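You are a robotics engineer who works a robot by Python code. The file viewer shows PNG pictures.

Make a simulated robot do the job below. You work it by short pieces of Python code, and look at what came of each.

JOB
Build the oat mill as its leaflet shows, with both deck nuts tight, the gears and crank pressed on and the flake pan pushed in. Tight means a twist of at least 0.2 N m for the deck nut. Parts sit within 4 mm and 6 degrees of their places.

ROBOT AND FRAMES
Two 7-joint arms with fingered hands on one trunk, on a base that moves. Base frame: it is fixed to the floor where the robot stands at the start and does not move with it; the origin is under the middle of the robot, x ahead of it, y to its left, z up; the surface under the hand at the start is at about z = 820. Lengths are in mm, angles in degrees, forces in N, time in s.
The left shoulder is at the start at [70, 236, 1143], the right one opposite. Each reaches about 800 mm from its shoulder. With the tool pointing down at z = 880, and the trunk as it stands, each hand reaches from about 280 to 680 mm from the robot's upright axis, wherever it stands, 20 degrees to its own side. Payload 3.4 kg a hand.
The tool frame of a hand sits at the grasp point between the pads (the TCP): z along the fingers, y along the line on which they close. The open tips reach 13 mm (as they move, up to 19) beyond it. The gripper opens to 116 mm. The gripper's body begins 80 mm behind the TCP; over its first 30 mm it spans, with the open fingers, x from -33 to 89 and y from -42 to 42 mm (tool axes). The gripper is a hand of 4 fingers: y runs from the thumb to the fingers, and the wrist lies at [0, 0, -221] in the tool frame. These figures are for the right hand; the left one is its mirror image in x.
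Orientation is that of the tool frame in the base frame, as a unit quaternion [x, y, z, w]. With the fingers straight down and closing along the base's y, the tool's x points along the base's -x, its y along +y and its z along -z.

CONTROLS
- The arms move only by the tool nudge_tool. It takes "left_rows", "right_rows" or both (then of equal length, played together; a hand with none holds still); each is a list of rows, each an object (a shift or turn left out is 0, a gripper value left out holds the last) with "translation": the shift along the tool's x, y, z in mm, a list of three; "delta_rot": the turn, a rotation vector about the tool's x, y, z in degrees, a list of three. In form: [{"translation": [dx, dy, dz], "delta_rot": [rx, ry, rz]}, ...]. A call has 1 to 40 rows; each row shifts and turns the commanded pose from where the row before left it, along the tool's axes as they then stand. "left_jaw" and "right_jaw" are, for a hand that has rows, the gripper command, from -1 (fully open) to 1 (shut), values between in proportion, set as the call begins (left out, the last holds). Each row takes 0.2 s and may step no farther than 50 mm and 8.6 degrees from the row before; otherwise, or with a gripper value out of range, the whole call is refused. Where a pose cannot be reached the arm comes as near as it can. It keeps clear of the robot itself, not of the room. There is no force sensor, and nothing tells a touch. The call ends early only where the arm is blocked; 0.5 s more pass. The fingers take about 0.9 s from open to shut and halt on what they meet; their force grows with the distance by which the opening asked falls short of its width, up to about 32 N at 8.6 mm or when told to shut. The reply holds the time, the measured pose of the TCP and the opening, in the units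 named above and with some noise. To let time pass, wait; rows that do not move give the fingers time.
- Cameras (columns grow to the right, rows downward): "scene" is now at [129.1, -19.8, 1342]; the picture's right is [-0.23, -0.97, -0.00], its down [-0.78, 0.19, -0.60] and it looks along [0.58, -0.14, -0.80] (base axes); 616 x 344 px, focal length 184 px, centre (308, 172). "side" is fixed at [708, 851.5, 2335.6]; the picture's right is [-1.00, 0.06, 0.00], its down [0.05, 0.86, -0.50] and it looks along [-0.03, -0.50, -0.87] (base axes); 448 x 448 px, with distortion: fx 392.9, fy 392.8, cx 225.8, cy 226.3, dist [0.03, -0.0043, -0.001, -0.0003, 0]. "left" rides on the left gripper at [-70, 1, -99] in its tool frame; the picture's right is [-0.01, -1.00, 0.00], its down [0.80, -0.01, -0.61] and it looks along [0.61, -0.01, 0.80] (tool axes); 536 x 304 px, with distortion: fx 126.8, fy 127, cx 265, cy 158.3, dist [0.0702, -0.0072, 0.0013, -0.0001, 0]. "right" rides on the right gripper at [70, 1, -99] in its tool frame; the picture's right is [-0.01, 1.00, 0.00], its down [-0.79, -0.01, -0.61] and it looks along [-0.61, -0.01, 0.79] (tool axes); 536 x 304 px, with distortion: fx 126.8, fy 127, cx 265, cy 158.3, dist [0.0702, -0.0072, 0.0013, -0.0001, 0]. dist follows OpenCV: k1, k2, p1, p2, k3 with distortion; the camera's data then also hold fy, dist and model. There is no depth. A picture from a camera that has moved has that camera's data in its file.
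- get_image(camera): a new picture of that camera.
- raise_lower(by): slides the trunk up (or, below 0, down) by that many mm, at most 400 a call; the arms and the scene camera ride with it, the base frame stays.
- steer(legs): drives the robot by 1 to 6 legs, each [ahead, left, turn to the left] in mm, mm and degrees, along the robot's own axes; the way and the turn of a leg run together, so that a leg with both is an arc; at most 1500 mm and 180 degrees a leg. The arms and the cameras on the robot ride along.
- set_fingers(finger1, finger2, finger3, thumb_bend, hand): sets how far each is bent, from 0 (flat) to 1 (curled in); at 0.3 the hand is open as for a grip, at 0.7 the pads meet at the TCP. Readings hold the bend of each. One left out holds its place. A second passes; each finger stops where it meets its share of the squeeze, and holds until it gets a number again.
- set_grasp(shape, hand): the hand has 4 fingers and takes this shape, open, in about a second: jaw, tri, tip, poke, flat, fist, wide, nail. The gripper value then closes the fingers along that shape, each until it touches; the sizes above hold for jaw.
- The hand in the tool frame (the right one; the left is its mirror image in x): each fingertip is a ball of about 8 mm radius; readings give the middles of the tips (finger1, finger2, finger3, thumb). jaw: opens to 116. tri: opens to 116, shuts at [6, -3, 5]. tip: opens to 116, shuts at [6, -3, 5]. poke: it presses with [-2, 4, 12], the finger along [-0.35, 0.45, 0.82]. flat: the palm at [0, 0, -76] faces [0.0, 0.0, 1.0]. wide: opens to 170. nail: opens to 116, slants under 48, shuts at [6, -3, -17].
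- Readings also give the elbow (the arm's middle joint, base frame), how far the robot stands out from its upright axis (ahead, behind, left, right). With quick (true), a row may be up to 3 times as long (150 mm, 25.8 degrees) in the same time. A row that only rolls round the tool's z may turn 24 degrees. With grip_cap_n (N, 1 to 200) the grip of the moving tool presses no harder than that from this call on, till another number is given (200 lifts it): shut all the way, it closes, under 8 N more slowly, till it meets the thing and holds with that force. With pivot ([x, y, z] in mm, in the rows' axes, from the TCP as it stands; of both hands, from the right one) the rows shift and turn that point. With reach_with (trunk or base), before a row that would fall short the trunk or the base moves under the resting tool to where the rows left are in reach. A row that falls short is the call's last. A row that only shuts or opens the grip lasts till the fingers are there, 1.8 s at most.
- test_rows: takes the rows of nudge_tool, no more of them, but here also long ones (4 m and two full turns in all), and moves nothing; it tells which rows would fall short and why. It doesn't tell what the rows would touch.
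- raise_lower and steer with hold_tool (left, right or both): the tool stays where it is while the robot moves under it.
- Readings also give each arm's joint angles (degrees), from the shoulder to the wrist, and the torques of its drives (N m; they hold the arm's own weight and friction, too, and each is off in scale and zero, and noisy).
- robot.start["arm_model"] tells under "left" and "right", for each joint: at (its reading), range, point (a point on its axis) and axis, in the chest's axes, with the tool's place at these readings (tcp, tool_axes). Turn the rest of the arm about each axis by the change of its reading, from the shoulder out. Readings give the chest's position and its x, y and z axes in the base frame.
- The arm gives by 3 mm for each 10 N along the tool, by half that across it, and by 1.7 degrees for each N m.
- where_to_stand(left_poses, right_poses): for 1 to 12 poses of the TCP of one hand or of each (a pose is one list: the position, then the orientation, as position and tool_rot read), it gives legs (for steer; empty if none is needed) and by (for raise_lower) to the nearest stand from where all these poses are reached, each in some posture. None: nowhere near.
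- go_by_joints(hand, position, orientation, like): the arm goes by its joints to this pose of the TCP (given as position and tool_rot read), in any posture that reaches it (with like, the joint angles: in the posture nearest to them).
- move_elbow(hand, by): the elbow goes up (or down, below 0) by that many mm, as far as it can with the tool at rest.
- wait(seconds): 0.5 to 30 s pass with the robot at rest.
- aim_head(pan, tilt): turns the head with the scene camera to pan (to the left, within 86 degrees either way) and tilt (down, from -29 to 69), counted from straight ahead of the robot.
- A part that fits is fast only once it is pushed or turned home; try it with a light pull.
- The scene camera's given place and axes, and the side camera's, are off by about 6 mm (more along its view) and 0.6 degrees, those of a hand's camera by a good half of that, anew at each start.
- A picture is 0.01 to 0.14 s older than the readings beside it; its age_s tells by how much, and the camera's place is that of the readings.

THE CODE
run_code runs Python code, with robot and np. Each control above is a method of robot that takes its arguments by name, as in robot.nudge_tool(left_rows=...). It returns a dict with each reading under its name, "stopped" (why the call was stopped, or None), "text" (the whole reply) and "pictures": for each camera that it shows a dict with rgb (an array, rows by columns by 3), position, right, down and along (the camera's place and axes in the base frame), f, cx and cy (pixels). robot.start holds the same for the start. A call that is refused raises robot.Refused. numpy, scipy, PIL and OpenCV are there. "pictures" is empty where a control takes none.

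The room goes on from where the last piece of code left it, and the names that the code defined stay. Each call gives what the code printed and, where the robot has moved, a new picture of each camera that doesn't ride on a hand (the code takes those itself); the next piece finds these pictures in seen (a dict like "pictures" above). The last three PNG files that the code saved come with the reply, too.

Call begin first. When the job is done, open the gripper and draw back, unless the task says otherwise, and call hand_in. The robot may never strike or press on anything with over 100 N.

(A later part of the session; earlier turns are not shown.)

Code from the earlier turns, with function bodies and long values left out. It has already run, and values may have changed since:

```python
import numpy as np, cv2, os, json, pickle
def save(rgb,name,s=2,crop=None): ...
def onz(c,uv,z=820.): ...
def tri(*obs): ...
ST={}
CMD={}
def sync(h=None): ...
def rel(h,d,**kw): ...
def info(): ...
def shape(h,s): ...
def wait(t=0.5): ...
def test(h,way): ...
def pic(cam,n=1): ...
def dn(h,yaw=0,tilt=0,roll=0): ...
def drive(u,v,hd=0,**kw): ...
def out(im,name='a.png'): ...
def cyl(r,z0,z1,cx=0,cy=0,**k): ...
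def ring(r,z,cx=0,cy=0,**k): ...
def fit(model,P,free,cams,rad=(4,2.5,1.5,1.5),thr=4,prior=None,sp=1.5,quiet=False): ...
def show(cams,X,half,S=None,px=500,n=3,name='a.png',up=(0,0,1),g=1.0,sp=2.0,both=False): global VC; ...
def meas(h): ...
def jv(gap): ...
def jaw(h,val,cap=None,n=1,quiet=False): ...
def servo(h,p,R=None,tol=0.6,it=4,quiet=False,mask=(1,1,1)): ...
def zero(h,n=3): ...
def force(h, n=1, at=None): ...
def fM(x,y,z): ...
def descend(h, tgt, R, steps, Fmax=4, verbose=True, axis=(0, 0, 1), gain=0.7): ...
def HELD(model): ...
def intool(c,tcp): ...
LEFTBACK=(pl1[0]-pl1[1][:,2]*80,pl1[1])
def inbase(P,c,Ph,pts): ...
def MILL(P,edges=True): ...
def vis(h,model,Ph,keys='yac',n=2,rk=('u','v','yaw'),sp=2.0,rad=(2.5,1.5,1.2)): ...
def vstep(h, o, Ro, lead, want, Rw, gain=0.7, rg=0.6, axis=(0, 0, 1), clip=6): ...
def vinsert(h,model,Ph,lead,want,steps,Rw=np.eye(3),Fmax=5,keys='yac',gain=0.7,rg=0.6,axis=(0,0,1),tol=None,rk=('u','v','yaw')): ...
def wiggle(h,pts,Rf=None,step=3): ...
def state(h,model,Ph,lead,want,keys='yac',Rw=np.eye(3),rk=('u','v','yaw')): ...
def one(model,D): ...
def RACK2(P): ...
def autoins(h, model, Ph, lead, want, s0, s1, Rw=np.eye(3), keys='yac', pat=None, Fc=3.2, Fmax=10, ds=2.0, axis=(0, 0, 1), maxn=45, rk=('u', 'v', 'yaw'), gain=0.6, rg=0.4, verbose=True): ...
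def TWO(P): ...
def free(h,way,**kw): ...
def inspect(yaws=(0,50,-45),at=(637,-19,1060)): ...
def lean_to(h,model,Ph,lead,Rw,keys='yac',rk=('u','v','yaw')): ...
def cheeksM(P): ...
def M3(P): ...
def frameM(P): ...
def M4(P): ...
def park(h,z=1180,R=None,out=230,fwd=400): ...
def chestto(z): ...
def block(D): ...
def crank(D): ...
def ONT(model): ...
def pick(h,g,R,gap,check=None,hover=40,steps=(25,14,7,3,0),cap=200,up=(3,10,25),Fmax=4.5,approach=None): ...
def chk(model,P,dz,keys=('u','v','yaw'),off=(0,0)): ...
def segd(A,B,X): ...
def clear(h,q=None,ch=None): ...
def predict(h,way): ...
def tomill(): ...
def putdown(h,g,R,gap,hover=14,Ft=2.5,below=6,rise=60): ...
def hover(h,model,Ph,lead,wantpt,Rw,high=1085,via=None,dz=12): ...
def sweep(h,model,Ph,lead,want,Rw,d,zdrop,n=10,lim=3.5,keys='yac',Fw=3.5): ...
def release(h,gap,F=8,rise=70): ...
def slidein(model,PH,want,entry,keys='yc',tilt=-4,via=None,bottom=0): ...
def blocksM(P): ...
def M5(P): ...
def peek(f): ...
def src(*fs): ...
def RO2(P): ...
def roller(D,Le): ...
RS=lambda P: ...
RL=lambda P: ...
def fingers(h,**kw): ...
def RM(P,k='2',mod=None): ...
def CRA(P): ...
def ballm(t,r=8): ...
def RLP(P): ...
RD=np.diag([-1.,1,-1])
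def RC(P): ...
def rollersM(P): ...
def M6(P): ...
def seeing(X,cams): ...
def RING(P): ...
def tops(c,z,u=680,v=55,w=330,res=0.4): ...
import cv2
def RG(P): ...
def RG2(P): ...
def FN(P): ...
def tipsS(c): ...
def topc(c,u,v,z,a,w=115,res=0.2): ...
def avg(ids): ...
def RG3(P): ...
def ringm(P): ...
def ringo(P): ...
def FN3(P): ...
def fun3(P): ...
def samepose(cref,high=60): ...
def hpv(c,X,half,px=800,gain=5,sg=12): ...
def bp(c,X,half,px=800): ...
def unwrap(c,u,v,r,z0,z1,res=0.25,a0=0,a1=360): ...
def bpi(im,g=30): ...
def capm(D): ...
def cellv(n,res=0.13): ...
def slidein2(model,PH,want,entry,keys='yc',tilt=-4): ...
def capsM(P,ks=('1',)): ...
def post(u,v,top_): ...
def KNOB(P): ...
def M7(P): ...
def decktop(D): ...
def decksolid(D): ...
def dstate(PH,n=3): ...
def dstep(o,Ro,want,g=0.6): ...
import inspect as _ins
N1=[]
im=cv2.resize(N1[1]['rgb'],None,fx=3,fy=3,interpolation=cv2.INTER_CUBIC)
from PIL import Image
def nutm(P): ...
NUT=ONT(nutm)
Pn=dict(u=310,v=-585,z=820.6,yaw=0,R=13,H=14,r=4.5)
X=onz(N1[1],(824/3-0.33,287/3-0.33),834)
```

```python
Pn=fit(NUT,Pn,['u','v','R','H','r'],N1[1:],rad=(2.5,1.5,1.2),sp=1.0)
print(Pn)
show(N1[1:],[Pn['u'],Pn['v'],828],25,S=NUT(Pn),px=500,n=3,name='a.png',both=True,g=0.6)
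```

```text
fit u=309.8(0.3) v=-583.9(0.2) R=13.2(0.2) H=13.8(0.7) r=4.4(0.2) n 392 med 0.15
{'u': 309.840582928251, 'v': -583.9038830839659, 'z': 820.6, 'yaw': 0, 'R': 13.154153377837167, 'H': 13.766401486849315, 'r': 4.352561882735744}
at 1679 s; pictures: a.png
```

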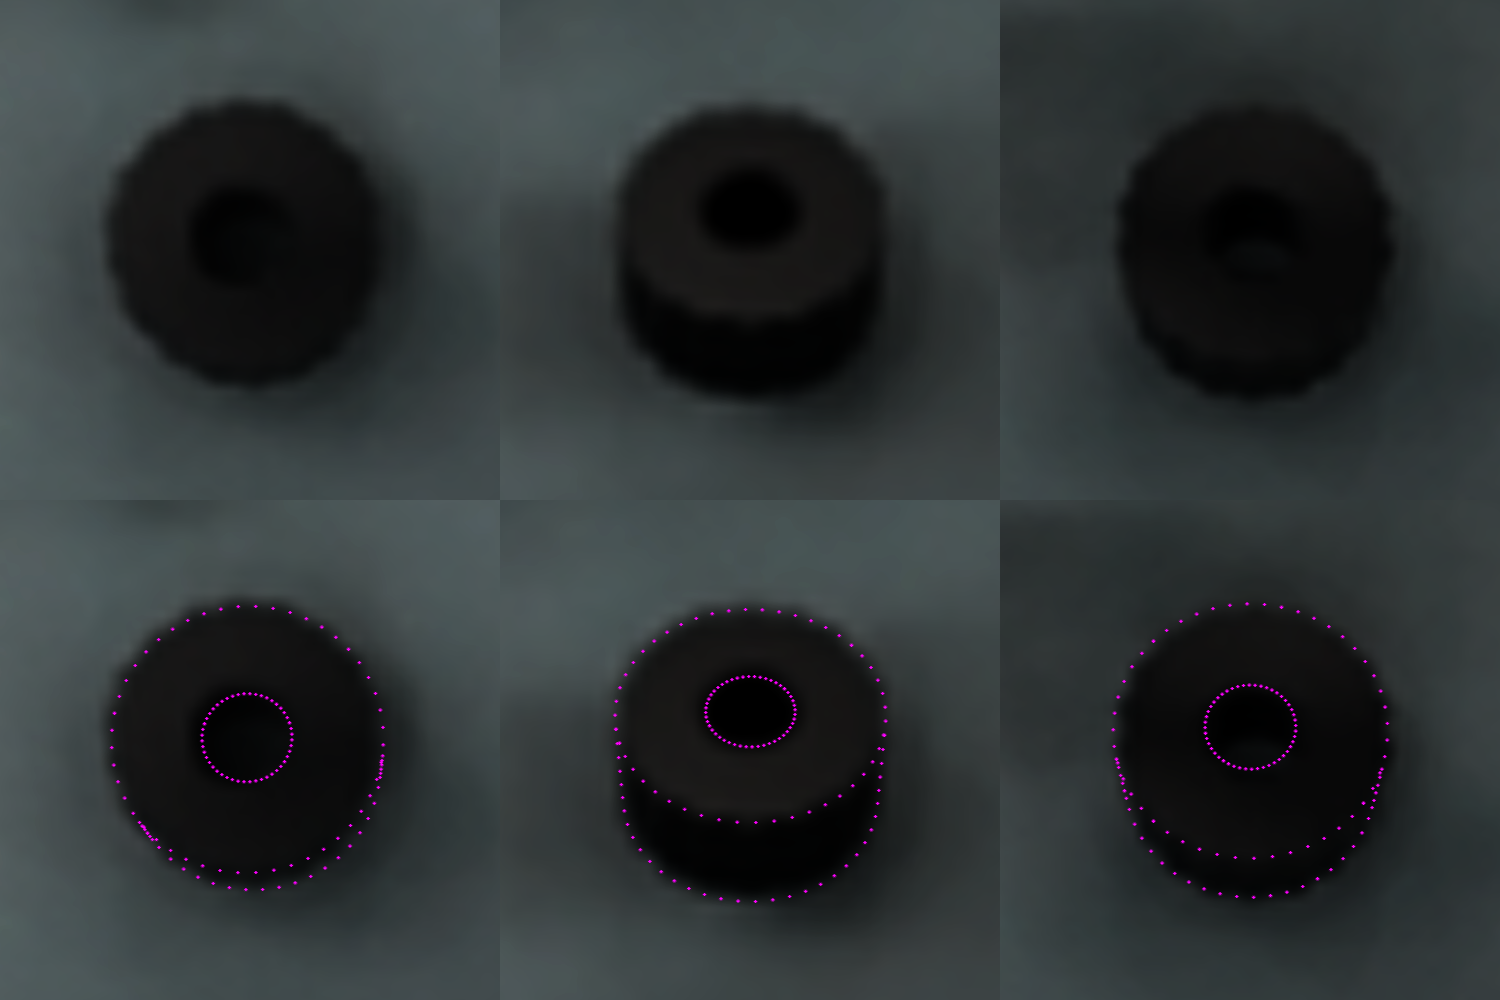

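```python
free('right',[(np.array([290,-605,920.]),dn('right',0))])
for g in (40,26,14,6): jaw('right',jv(g),n=2)
jaw('right',1,cap=200,n=3);print(ST['right_bend'])
shape('right','tip');print(ST['right_fingertips'],ST['right_bend'])
jaw('right',jv(26),n=3);jaw('right',1,n=3);print(ST['right_bend'])
c1=pic('right')
shape('right','nail');jaw('right',jv(36),n=3);jaw('right',jv(26),n=3);c2=pic('right')
shape('right','jaw');jaw('right',jv(40),n=3)
out(np.vstack([cv2.resize(c['rgb'][40:260,130:400],None,fx=3,fy=3,interpolation=cv2.INTER_CUBIC) for c in (c1,c2)]),'a.png')
```

```text
right jaw 0.31 gap 38.8 tips [[18.8, 28.1, 5.1], [-19.2, 28.0, 4.9], [-19.0, -28.0, 5.2], [19.1, -28.1, 5.2]]
right jaw 0.55 gap 23.9 tips [[18.4, 16.6, 5.4], [-19.0, 17.5, 2.9], [-18.8, -16.6, 3.9], [18.8, -18.4, 3.1]]
right jaw 0.76 gap 14.9 tips [[18.5, 13.1, 3.6], [-19.2, 14.0, 3.7], [-19.2, -13.3, 5.0], [19.2, -14.0, 3.7]]
right jaw 0.9 gap 5.7 tips [[19.1, 8.3, 4.4], [-19.2, 8.8, 4.1], [-19.3, -9.0, 3.8], [18.9, -10.2, 3.6]]
right jaw 1 gap 0.0 tips [[18.9, 5.1, 4.2], [-18.2, 4.1, 3.4], [-18.8, -5.2, 4.1], [19.0, -4.8, 3.9]]
[0.71, 0.72, 0.72, 0.72]
[[18.6, 56.0, 8.5], [-19.3, 61.8, 5.6], [-19.3, -56.3, 7.7], [19.0, -63.0, 6.1]] [0.37, 0.33, 0.37, 0.31]
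right jaw 0.55 gap 26.2 tips [[19.3, 21.2, 4.9], [-18.9, 21.3, 5.1], [-19.1, -20.3, 4.3], [18.5, -20.9, 4.6]]
right jaw 1 gap 0.1 tips [[19.5, 4.2, 4.2], [-19.3, 4.1, 5.8], [-20.0, -5.0, 4.4], [18.5, -4.9, 3.6]]
[0.72, 0.72, 0.71, 0.72]
right jaw 0.38 gap 35.5 tips [[18.8, 24.8, -17.2], [-19.3, 25.3, -17.3], [-19.3, -25.3, -16.4], [18.8, -24.6, -17.1]]
right jaw 0.55 gap 26.5 tips [[19.0, 20.6, -16.8], [-18.7, 20.8, -18.8], [-19.1, -21.2, -18.4], [19.0, -21.4, -17.8]]
right jaw 0.31 gap 39.7 tips [[18.5, 27.1, 4.3], [-19.0, 26.6, 4.2], [-19.4, -27.8, 3.4], [18.8, -27.9, 5.1]]
at 1698 s; pictures: scene, side, a.png
```

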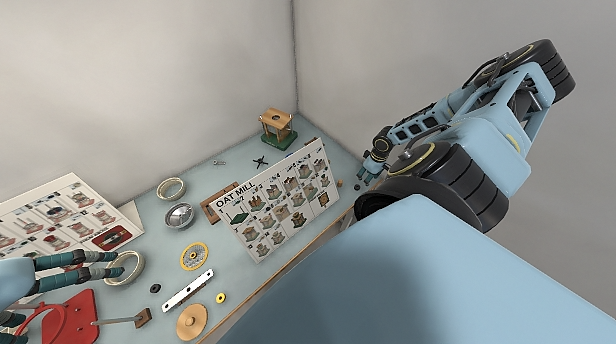

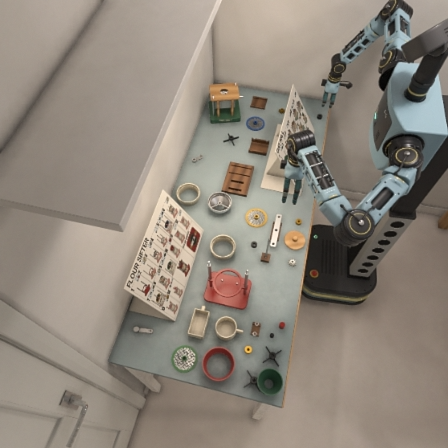

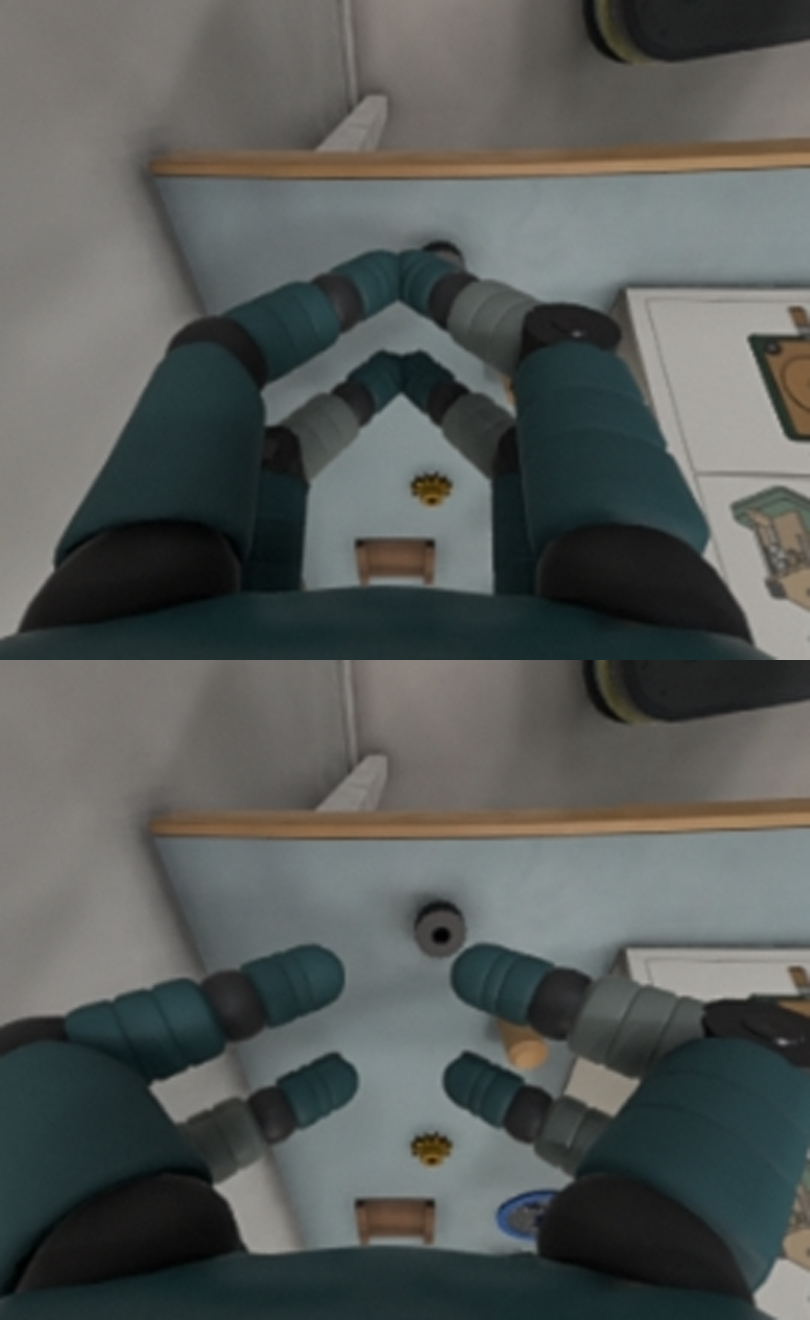

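```python
h='right';R=dn(h,0)
g=np.array([Pn['u'],Pn['v'],835.5])
free(h,[(g+[0,0,45],R)],jaw=jv(24),cap=200);servo(h,g+[0,0,28],R,tol=0.8);zero(h)
c=pic(h,3);P2=fit(NUT,Pn,['u','v'],[c],rad=(2.5,1.5,1.2),sp=1.0);g[:2]=P2['u'],P2['v']
ok=descend(h,g,R,[18,10,5,2.5,1,0],Fmax=3.5)
c=pic(h,2)
out(cv2.resize(c['rgb'][60:200,180:350],None,fx=6,fy=6,interpolation=cv2.INTER_CUBIC),'a.png')
```

```text
servo right [ 309.7 -583.5  864.1] e [ 0.2 -0.4 -0.6] [ 0.3  0.1 -0.2] n 4
fit u=309.3(0.2) v=-583.7(0.2) n 132 med 0.1
 s 18 e [-1.  -0.3 18.1] F [-0.4  0.2  0.1]
 s 10 e [ 0.3 -1.4 10.8] F [-0.2  0.6  1.7]
 s 5 e [-0.5  0.9  4. ] F [-0.4  0.3  0.9]
 s 2.5 e [ 1.1 -0.3  2.1] F [-0.3  0.2  0.9]
 s 1 e [0.4 0.4 2.4] F [ 0.3 -0.  -0.5]
 s 0 e [ 0.2  0.5 -0.6] F [ 1.4 -0.5  2.2]
at 1707 s; pictures: scene, side, a.png
```

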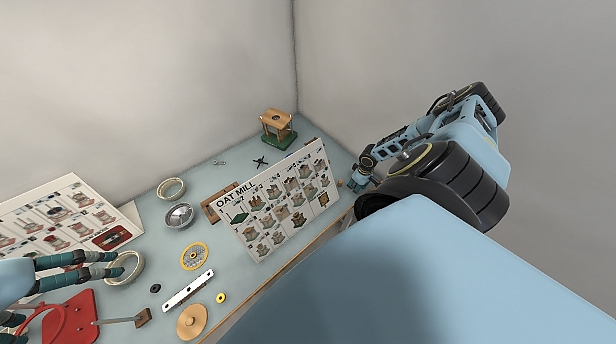

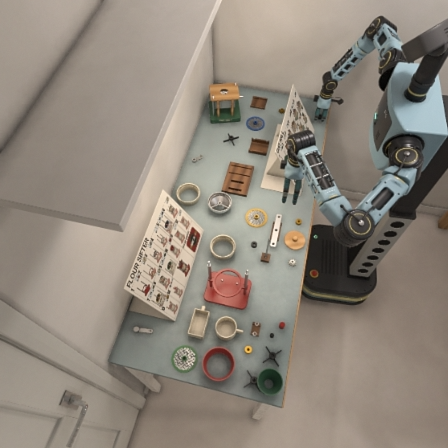

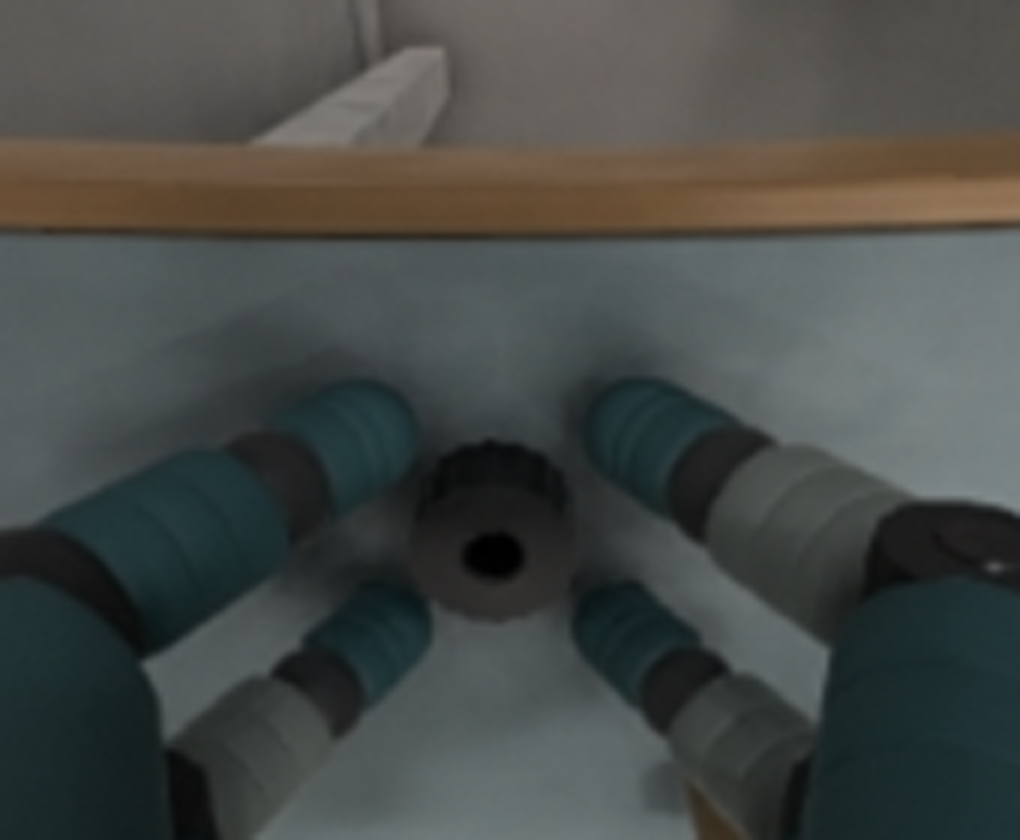

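```python
jaw(h,jv(12),n=2);print(force(h));jaw(h,1,cap=7,n=3);print(force(h));ca=pic(h,2)
jaw(h,1,cap=200,n=3);print(force(h),meas(h)[0])
cb=pic(h,2)
m=meas(h);descend(h,m[0],R,[3,8,20],Fmax=8);cc=pic(h,2);print(ST['right_fingertips'])
def crop(c,s=5,g=1.3): 
    im=cv2.resize(c['rgb'][85:195,210:320],None,fx=s,fy=s,interpolation=cv2.INTER_CUBIC).astype(float)
    return (255*(np.clip(im,0,255)/255)**(1/g)).astype(np.uint8)
out(np.hstack([crop(c) for c in (ca,cb,cc)]),'a.png')
```

```text
right jaw 0.79 gap 10.1 tips [[18.4, 4.7, 1.0], [-18.5, 5.6, 1.3], [-18.6, -6.5, 0.7], [19.3, -7.4, 1.2]]
[-0.2  0.5 -0.2]
right jaw 1 gap 0.0 tips [[19.0, 6.9, 3.8], [-18.4, 6.6, 4.7], [-19.3, -6.3, 4.4], [18.9, -7.2, 4.1]]
[ 0.4 -0.2  2.4]
right jaw 1 gap 0.0 tips [[19.0, 2.7, 3.3], [-18.7, 2.6, 3.3], [-18.3, -2.3, 3.4], [19.3, -3.3, 2.9]]
[ 0.4 -0.  -0.3] [ 309.3 -583.5  834.5]
 s 3 e [ 0.4 -0.5  1.5] F [ 0.4 -0.1 -2.9]
 s 8 e [-0.9  0.6  9.6] F [ 0.3 -0.3 -1.9]
 s 20 e [ 0.5 -0.9 20.9] F [ 0.1  0.4 -0.5]
[[19.0, 2.7, 3.3], [-18.7, 2.6, 3.3], [-18.3, -2.3, 3.4], [19.3, -3.3, 2.9]]
at 1712 s; pictures: scene, side, a.png
```

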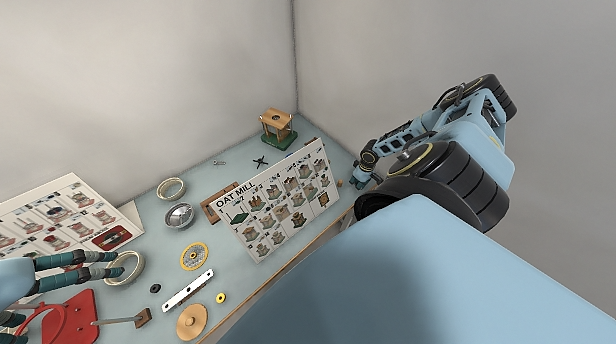

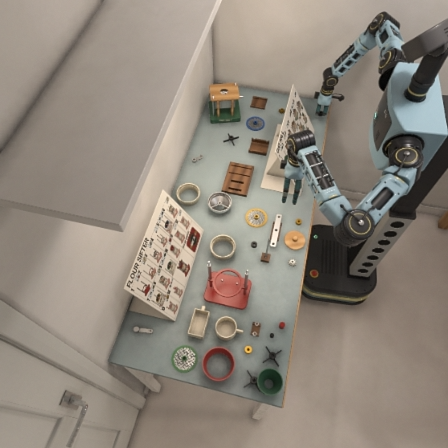

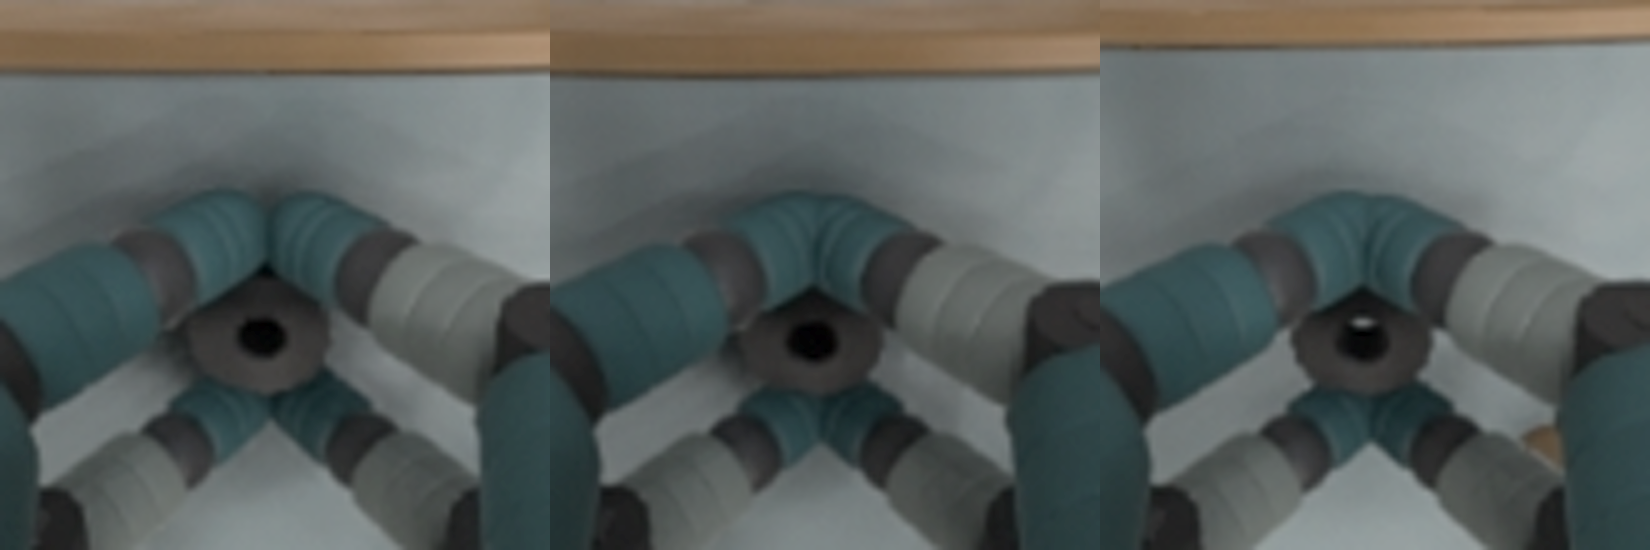

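```python
NUTH=HELD(nutm)
PNH=dict(x=0,y=0,z=13.9,a=0,b=0,c=0,R0=RD,R=13.15,H=14,r=4.4)
free(h,[(np.array([400,-605,960.]),R)])
c=pic(h,3)
def nuttop(P): return [ring(P['R'],P['H']),ring(P['r'],P['H'])]
ct=intool(c,c['tcp'])
show([ct],[0,0,5],25,S=NUTH(PNH),px=600,n=1,name='a.png',both=True,g=1.5,up=(1,0,0))
free(h,[(np.array([450,-600,1030.]),R),(np.array([470,-595,1120.]),R),(np.array([480,-540,1170.]),R)])
park('right',1200);drive(60,-150,40);drive(197,-216,40);info()
```

```text
base [  58.6 -148.7   39.6]
base [ 201.2 -213.4   39.5]
base [ 201.2 -213.4   39.5] chest z 1369.9 travel [-876.0, 64.0] t 1725.0
left [ 358.3  215.6 1195.9] z [0.004, 0.002, -1.0] x [0.768, 0.64, 0.004] elbow [  69.6  287.4 1343.8] q [75.1, 62.0, -63.9, 122.7, 90.7, -104.3, -30.8] gap 116.2 jaw
right [ 653.  -135.8 1200.1] z [0.001, -0.002, -1.0] x [-0.768, -0.64, 0.0] elbow [ 662.8 -427.3 1328.5] q [68.9, 60.3, -56.8, 122.0, 88.8, -107.9, -31.7] gap 0.0 jaw
at 1725 s; pictures: scene, side, a.png
```

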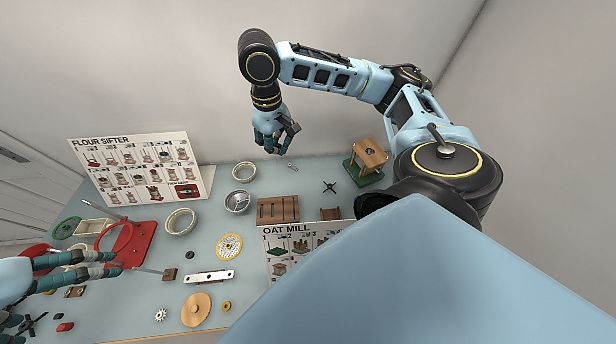

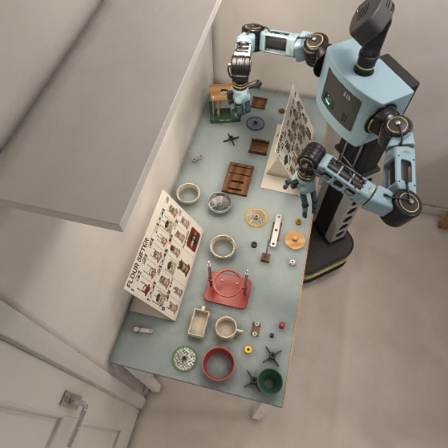

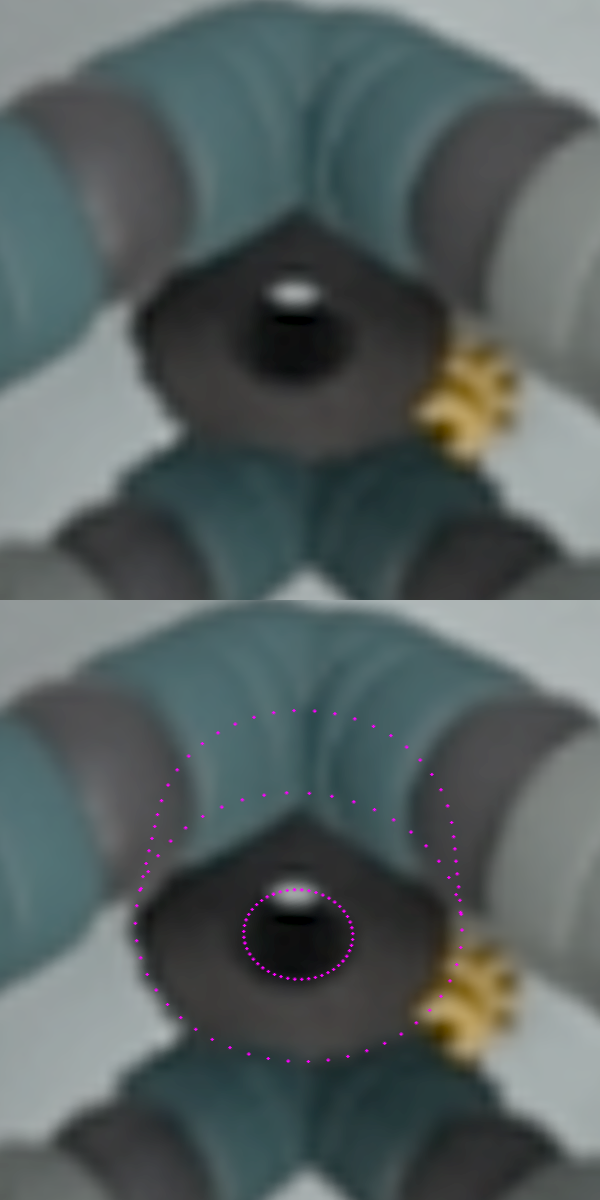

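```python
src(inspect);print(LEFTBACK)
w=[(np.array([430,180,1230.]),None),LEFTBACK] if isinstance(LEFTBACK,tuple) else None
print(test('left',w));free('left',w);info()
V=inspect((0,50,-45))
show(V,[0,0,6],30,S=NUTH(PNH),px=500,n=3,name='a.png',both=True,g=1.6,up=(0,0,-1))
```

```text
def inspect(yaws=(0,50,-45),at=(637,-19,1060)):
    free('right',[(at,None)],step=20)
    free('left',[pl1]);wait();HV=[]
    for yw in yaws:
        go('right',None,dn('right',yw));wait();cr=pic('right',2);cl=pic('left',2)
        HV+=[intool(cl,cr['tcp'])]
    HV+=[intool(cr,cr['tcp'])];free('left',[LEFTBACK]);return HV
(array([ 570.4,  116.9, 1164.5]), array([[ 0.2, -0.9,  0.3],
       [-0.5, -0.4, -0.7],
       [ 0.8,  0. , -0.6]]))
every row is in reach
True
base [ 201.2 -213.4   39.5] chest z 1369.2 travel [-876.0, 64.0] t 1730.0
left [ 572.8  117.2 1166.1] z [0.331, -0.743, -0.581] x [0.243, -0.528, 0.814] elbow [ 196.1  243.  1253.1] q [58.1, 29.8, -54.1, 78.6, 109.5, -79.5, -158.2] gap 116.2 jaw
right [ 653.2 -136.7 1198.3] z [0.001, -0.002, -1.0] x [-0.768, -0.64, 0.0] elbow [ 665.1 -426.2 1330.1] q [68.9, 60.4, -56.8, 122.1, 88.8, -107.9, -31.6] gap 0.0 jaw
at 1744 s; pictures: scene, side, a.png
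```

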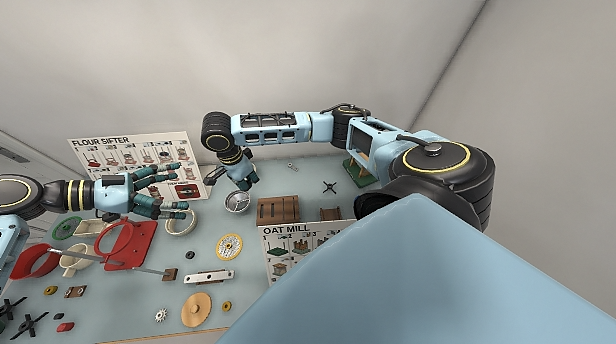

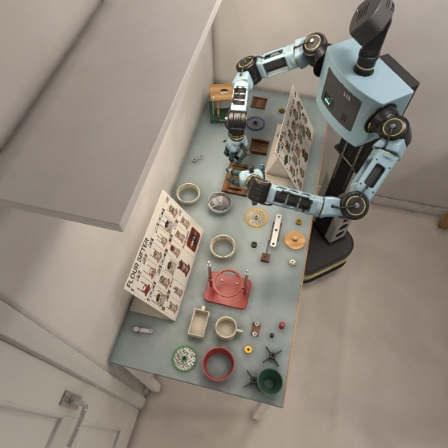

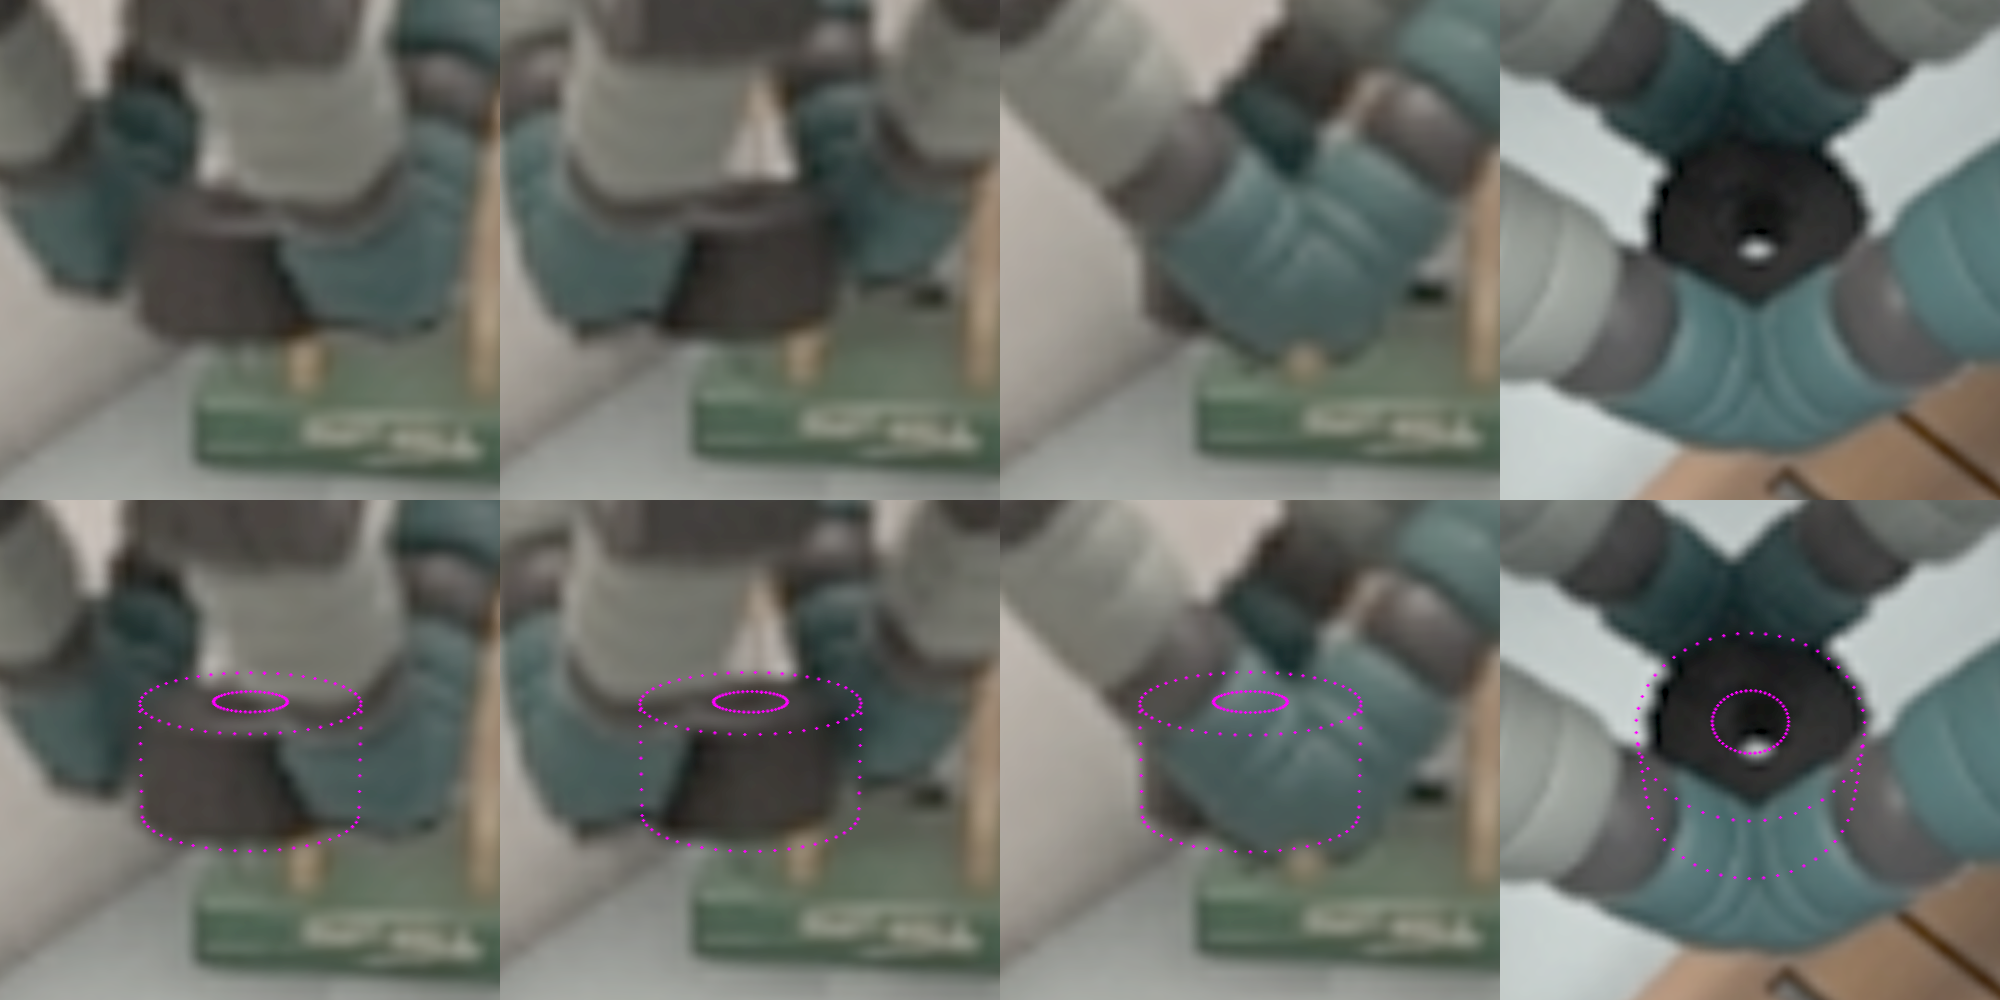

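```python
PNH.update(z=12.7,H=12.7)
h='right';RA=np.array(fM(42,-60,133.5));print(RA)
sync(h)
def offpose(X,yaw,x=40,z=26):
    R=dn(h,yaw);return X-R@np.array([x,0,z]),R
w=[(np.array([700,-250,1100.]),dn(h,0)),(np.array([770,-500,1060.]),dn(h,19)),offpose(RA,19)]
predict(h,w);print(test(h,w))
for yw in (-70,-160,100):
    predict(h,w+[offpose(RA,y) for y in np.linspace(19,yw,8)])
```

```text
[ 760.6 -558.4  983.5]
predict True [ 46. 106. -86.  86. 107. -53. -95.] {'up': 175, 'el': 179, 'fore': 204, 'hand': 130, 'cam': 125, 'wall': 66}
every row is in reach
True
predict True [ 40. 111. -88.  84. 118. -48. -17.] {'up': 175, 'el': 179, 'fore': 204, 'hand': 130, 'cam': 125, 'wall': 66}
predict True [ 22. 119. -83. 100. 123. -35.  76.] {'up': 175, 'el': 179, 'fore': 204, 'hand': 130, 'cam': 125, 'wall': 66}
predict True [  48.  112.  -89.  101.  101.  -50. -166.] {'up': 175, 'el': 179, 'fore': 204, 'hand': 130, 'cam': 125, 'wall': 64}
at 1744 s; pictures: scene, side
```

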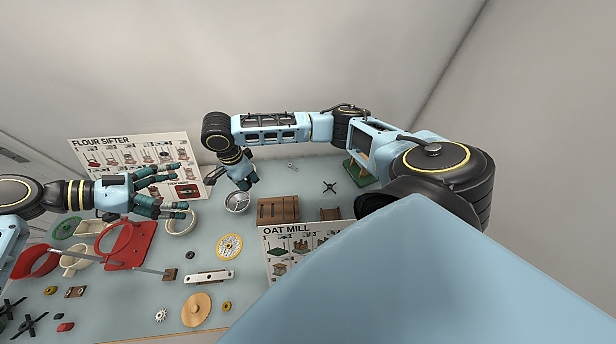

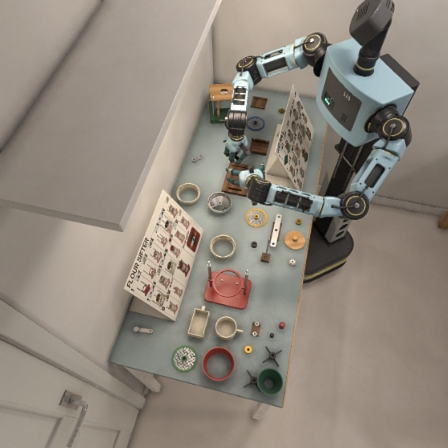

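```python
free(h,w);print(clear(h));RV=[]
for yw in (19,-40,-100,-160):
    free(h,[offpose(RA,yw,z=30)]);RV.append(pic(h,3));print(ST['right_joint angles'],clear(h)['wall'])
def rodm(P): return [cyl(P['r'],968.3,P['zt'],P['u'],P['v'])]
PRA=dict(u=RA[0],v=RA[1],zt=983.5,r=3.9)
show(RV,RA-[0,0,6],20,S=rodm(PRA),px=450,n=4,name='a.png',both=True,g=1.1)
```

```text
{'up': 233, 'el': 268, 'fore': 267, 'hand': 281, 'cam': 242, 'wall': 72}
[44.8, 107.5, -84.3, 87.3, 107.7, -53.5, -94.5] 71
[40.5, 108.7, -85.3, 82.2, 115.0, -51.3, -45.2] 71
[37.6, 114.8, -89.0, 90.5, 117.3, -44.4, 14.0] 68
[25.7, 120.0, -83.9, 101.6, 119.9, -36.3, 77.9] 80
at 1756 s; pictures: scene, side, a.png
```

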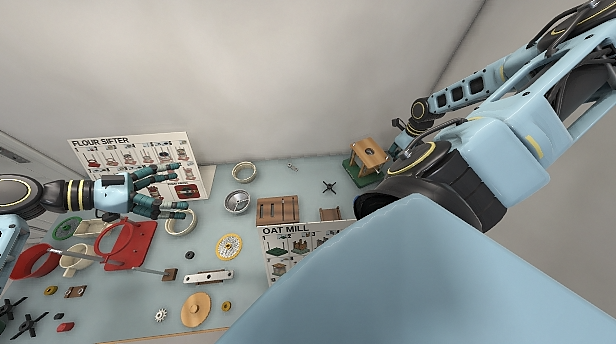

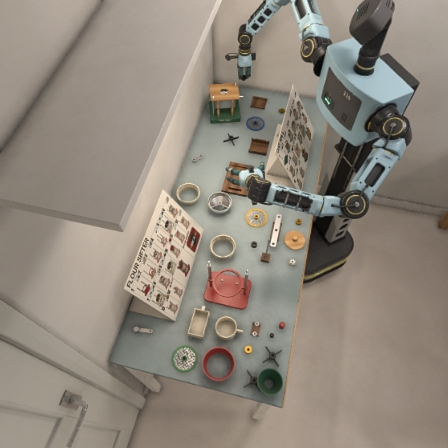

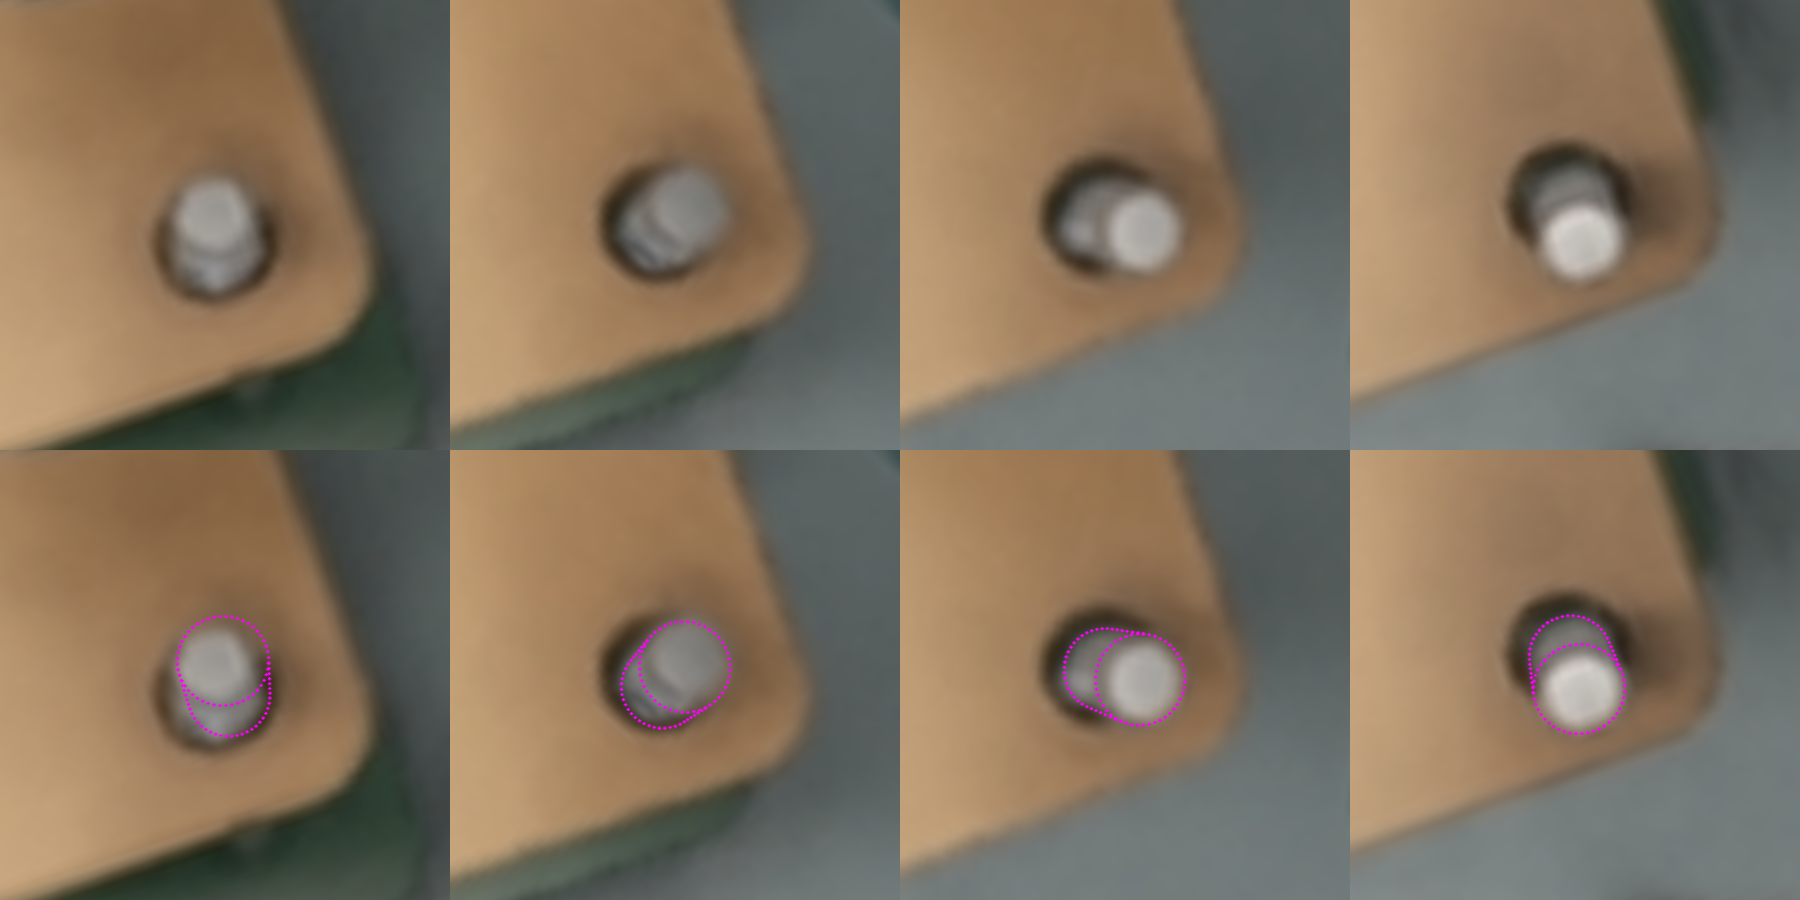

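```python
RA=np.array([760.4,-558.2,983.5]);R=dn(h,85)
free(h,[(RA+[0,0,36],dn(h,-100)),(RA+[0,0,36],dn(h,0)),(RA+[0,0,36],R)]);print(ST['right_joint angles'])
tg=RA+[0,0,12.7]
servo(h,tg+[0,0,12],R,tol=0.5);rel(h,(0,0,-3),step=3);zero(h)
ok=descend(h,tg,R,[6,4,2.5,1,0,-1,-2,-3,-4,-5],Fmax=3.5)
c=pic(h,2);print(meas(h)[0]-tg,CMD[h][0]-tg)
out(np.hstack([crop(c,7)]),'a.png')
```

```text
[50.2, 114.5, -91.7, 95.7, 105.4, -50.8, -159.5]
servo right [ 759.6 -559.7 1008. ] e [0.8 1.5 0.2] [0.2 0.1 0.2] n 4
 s 6 e [0.4 0.2 4.5] F [-0.2 -0.3  0.2]
 s 4 e [-0.   0.3  4.6] F [ 0.3  0.1 -0.9]
 s 2.5 e [ 0.1 -0.2  2.7] F [-0.5 -0.3  0.6]
 s 1 e [ 0.2 -0.7  0.7] F [-0.5  0.2  1.4]
 s 0 e [-0.5  0.4  0.4] F [ 0.1 -0.9 -0.3]
 s -1 e [-0.7 -0.4 -2.7] F [-0.7 -0.6  1.6]
 s -2 e [ 0.4 -0.3 -1.3] F [-0.6 -0.7 -0.6]
 s -3 e [ 0.5 -0.4 -3.9] F [-1.4 -0.4  2.1]
 s -4 e [ 0.4 -0.2 -4. ] F [-1.  -1.9  0.1]
 s -5 e [ 0.9 -0.4 -3.6] F [-0.4 -1.3  1. ]
[ 0.9 -0.4 -3.6] [ 0.3  0.6 -2.6]
at 1773 s; pictures: scene, side, a.png
```

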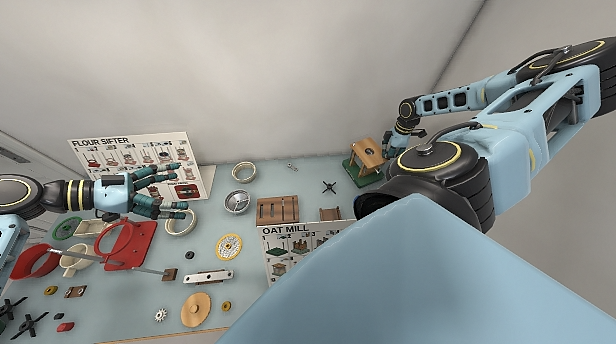

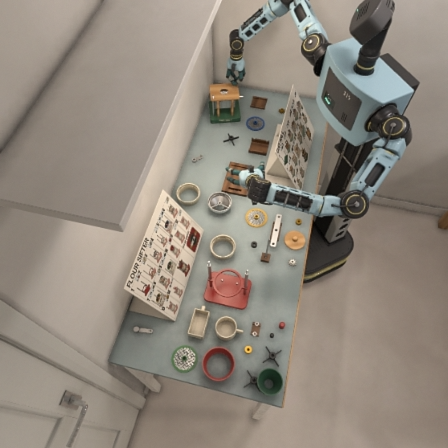

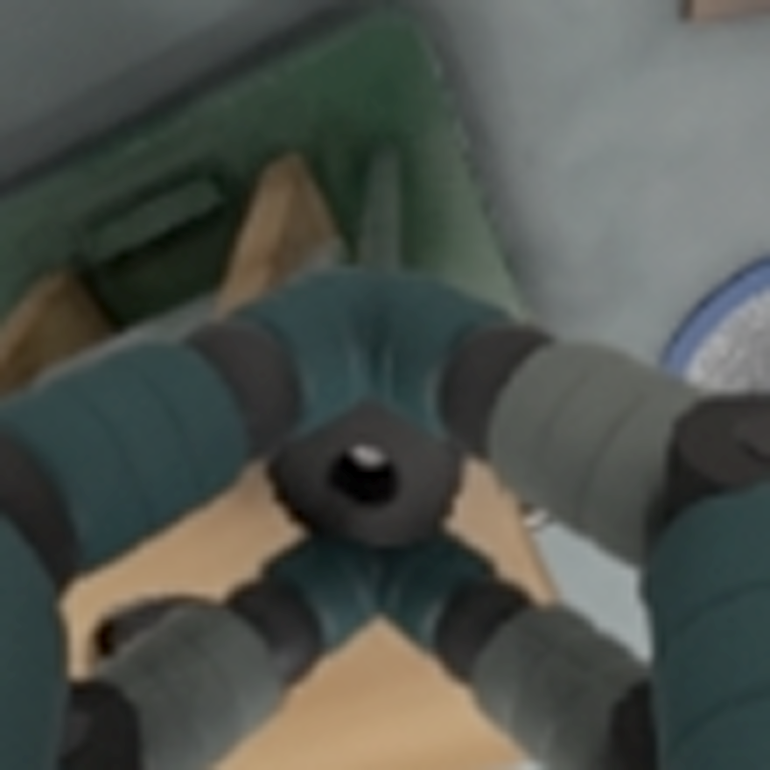

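```python
wait();print(ST['right_fingertips'],ST['right_bend'])
for i in range(6):
    rel(h,(0,0,-1.0),step=2,tol=15);m=meas(h);F=force(h,2);print(m[0]-tg,CMD[h][0]-tg,F)
    if F[2]>3.5: break
c=pic(h,2);out(np.hstack([crop(c,7)]),'a.png')
```

```text
[[19.0, 2.7, 3.3], [-18.2, 4.1, 2.7], [-19.1, -2.8, 3.0], [19.3, -3.3, 2.9]] [0.72, 0.72, 0.73, 0.72]
[ 0.2 -0.5 -4.4] [ 0.3  0.6 -3.6] [-0.9 -2.4  0.8]
[-1.2  0.1 -6. ] [ 0.3  0.6 -4.6] [-0.5 -3.2  0.9]
[-0.1 -0.4 -7.1] [ 0.3  0.6 -5.6] [-1.4 -2.1  1.2]
[-0.4 -0.5 -7.6] [ 0.3  0.6 -6.6] [-0.3 -3.  -0.2]
[-0.1 -0.3 -8.3] [ 0.3  0.6 -7.6] [-1.8 -3.1  0.9]
[-1.   0.2 -9.6] [ 0.3  0.6 -8.6] [-2.3 -3.   1.4]
at 1780 s; pictures: scene, side, a.png
```

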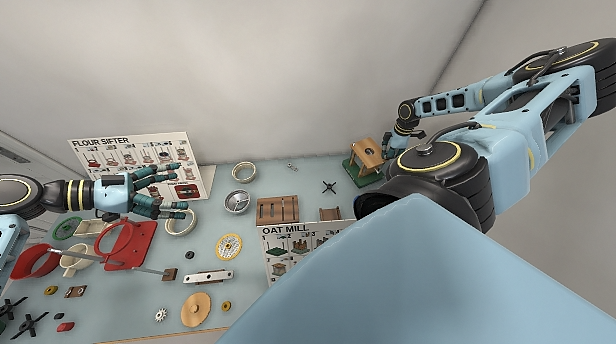

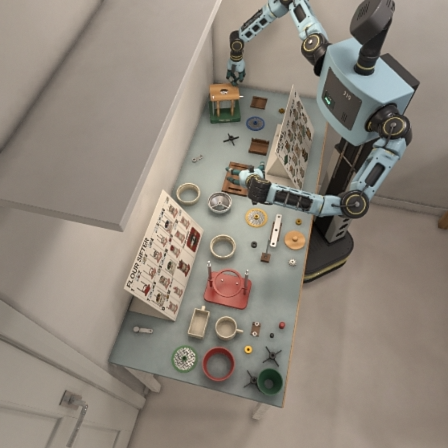

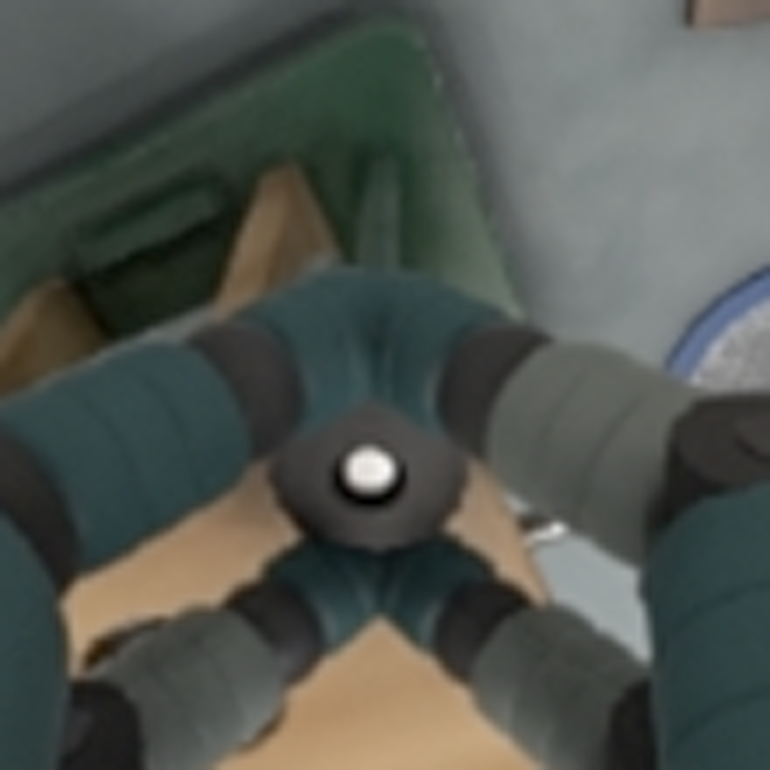

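```python
rel(h,(-0.4,-0.6,0),step=2,tol=15)
for i in range(7):
    rel(h,(0,0,-1.0),step=2,tol=15);m=meas(h);F=force(h,2);print(m[0]-tg,CMD[h][0]-tg,F)
    if F[2]>3.5: break
c=pic(h,2);out(np.hstack([crop(c,7)]),'a.png')
```

```text
[-0.5 -0.7 -9.5] [-0.1 -0.  -9.6] [-1.4 -0.9  4.7]
at 1782 s; pictures: scene, side, a.png
```

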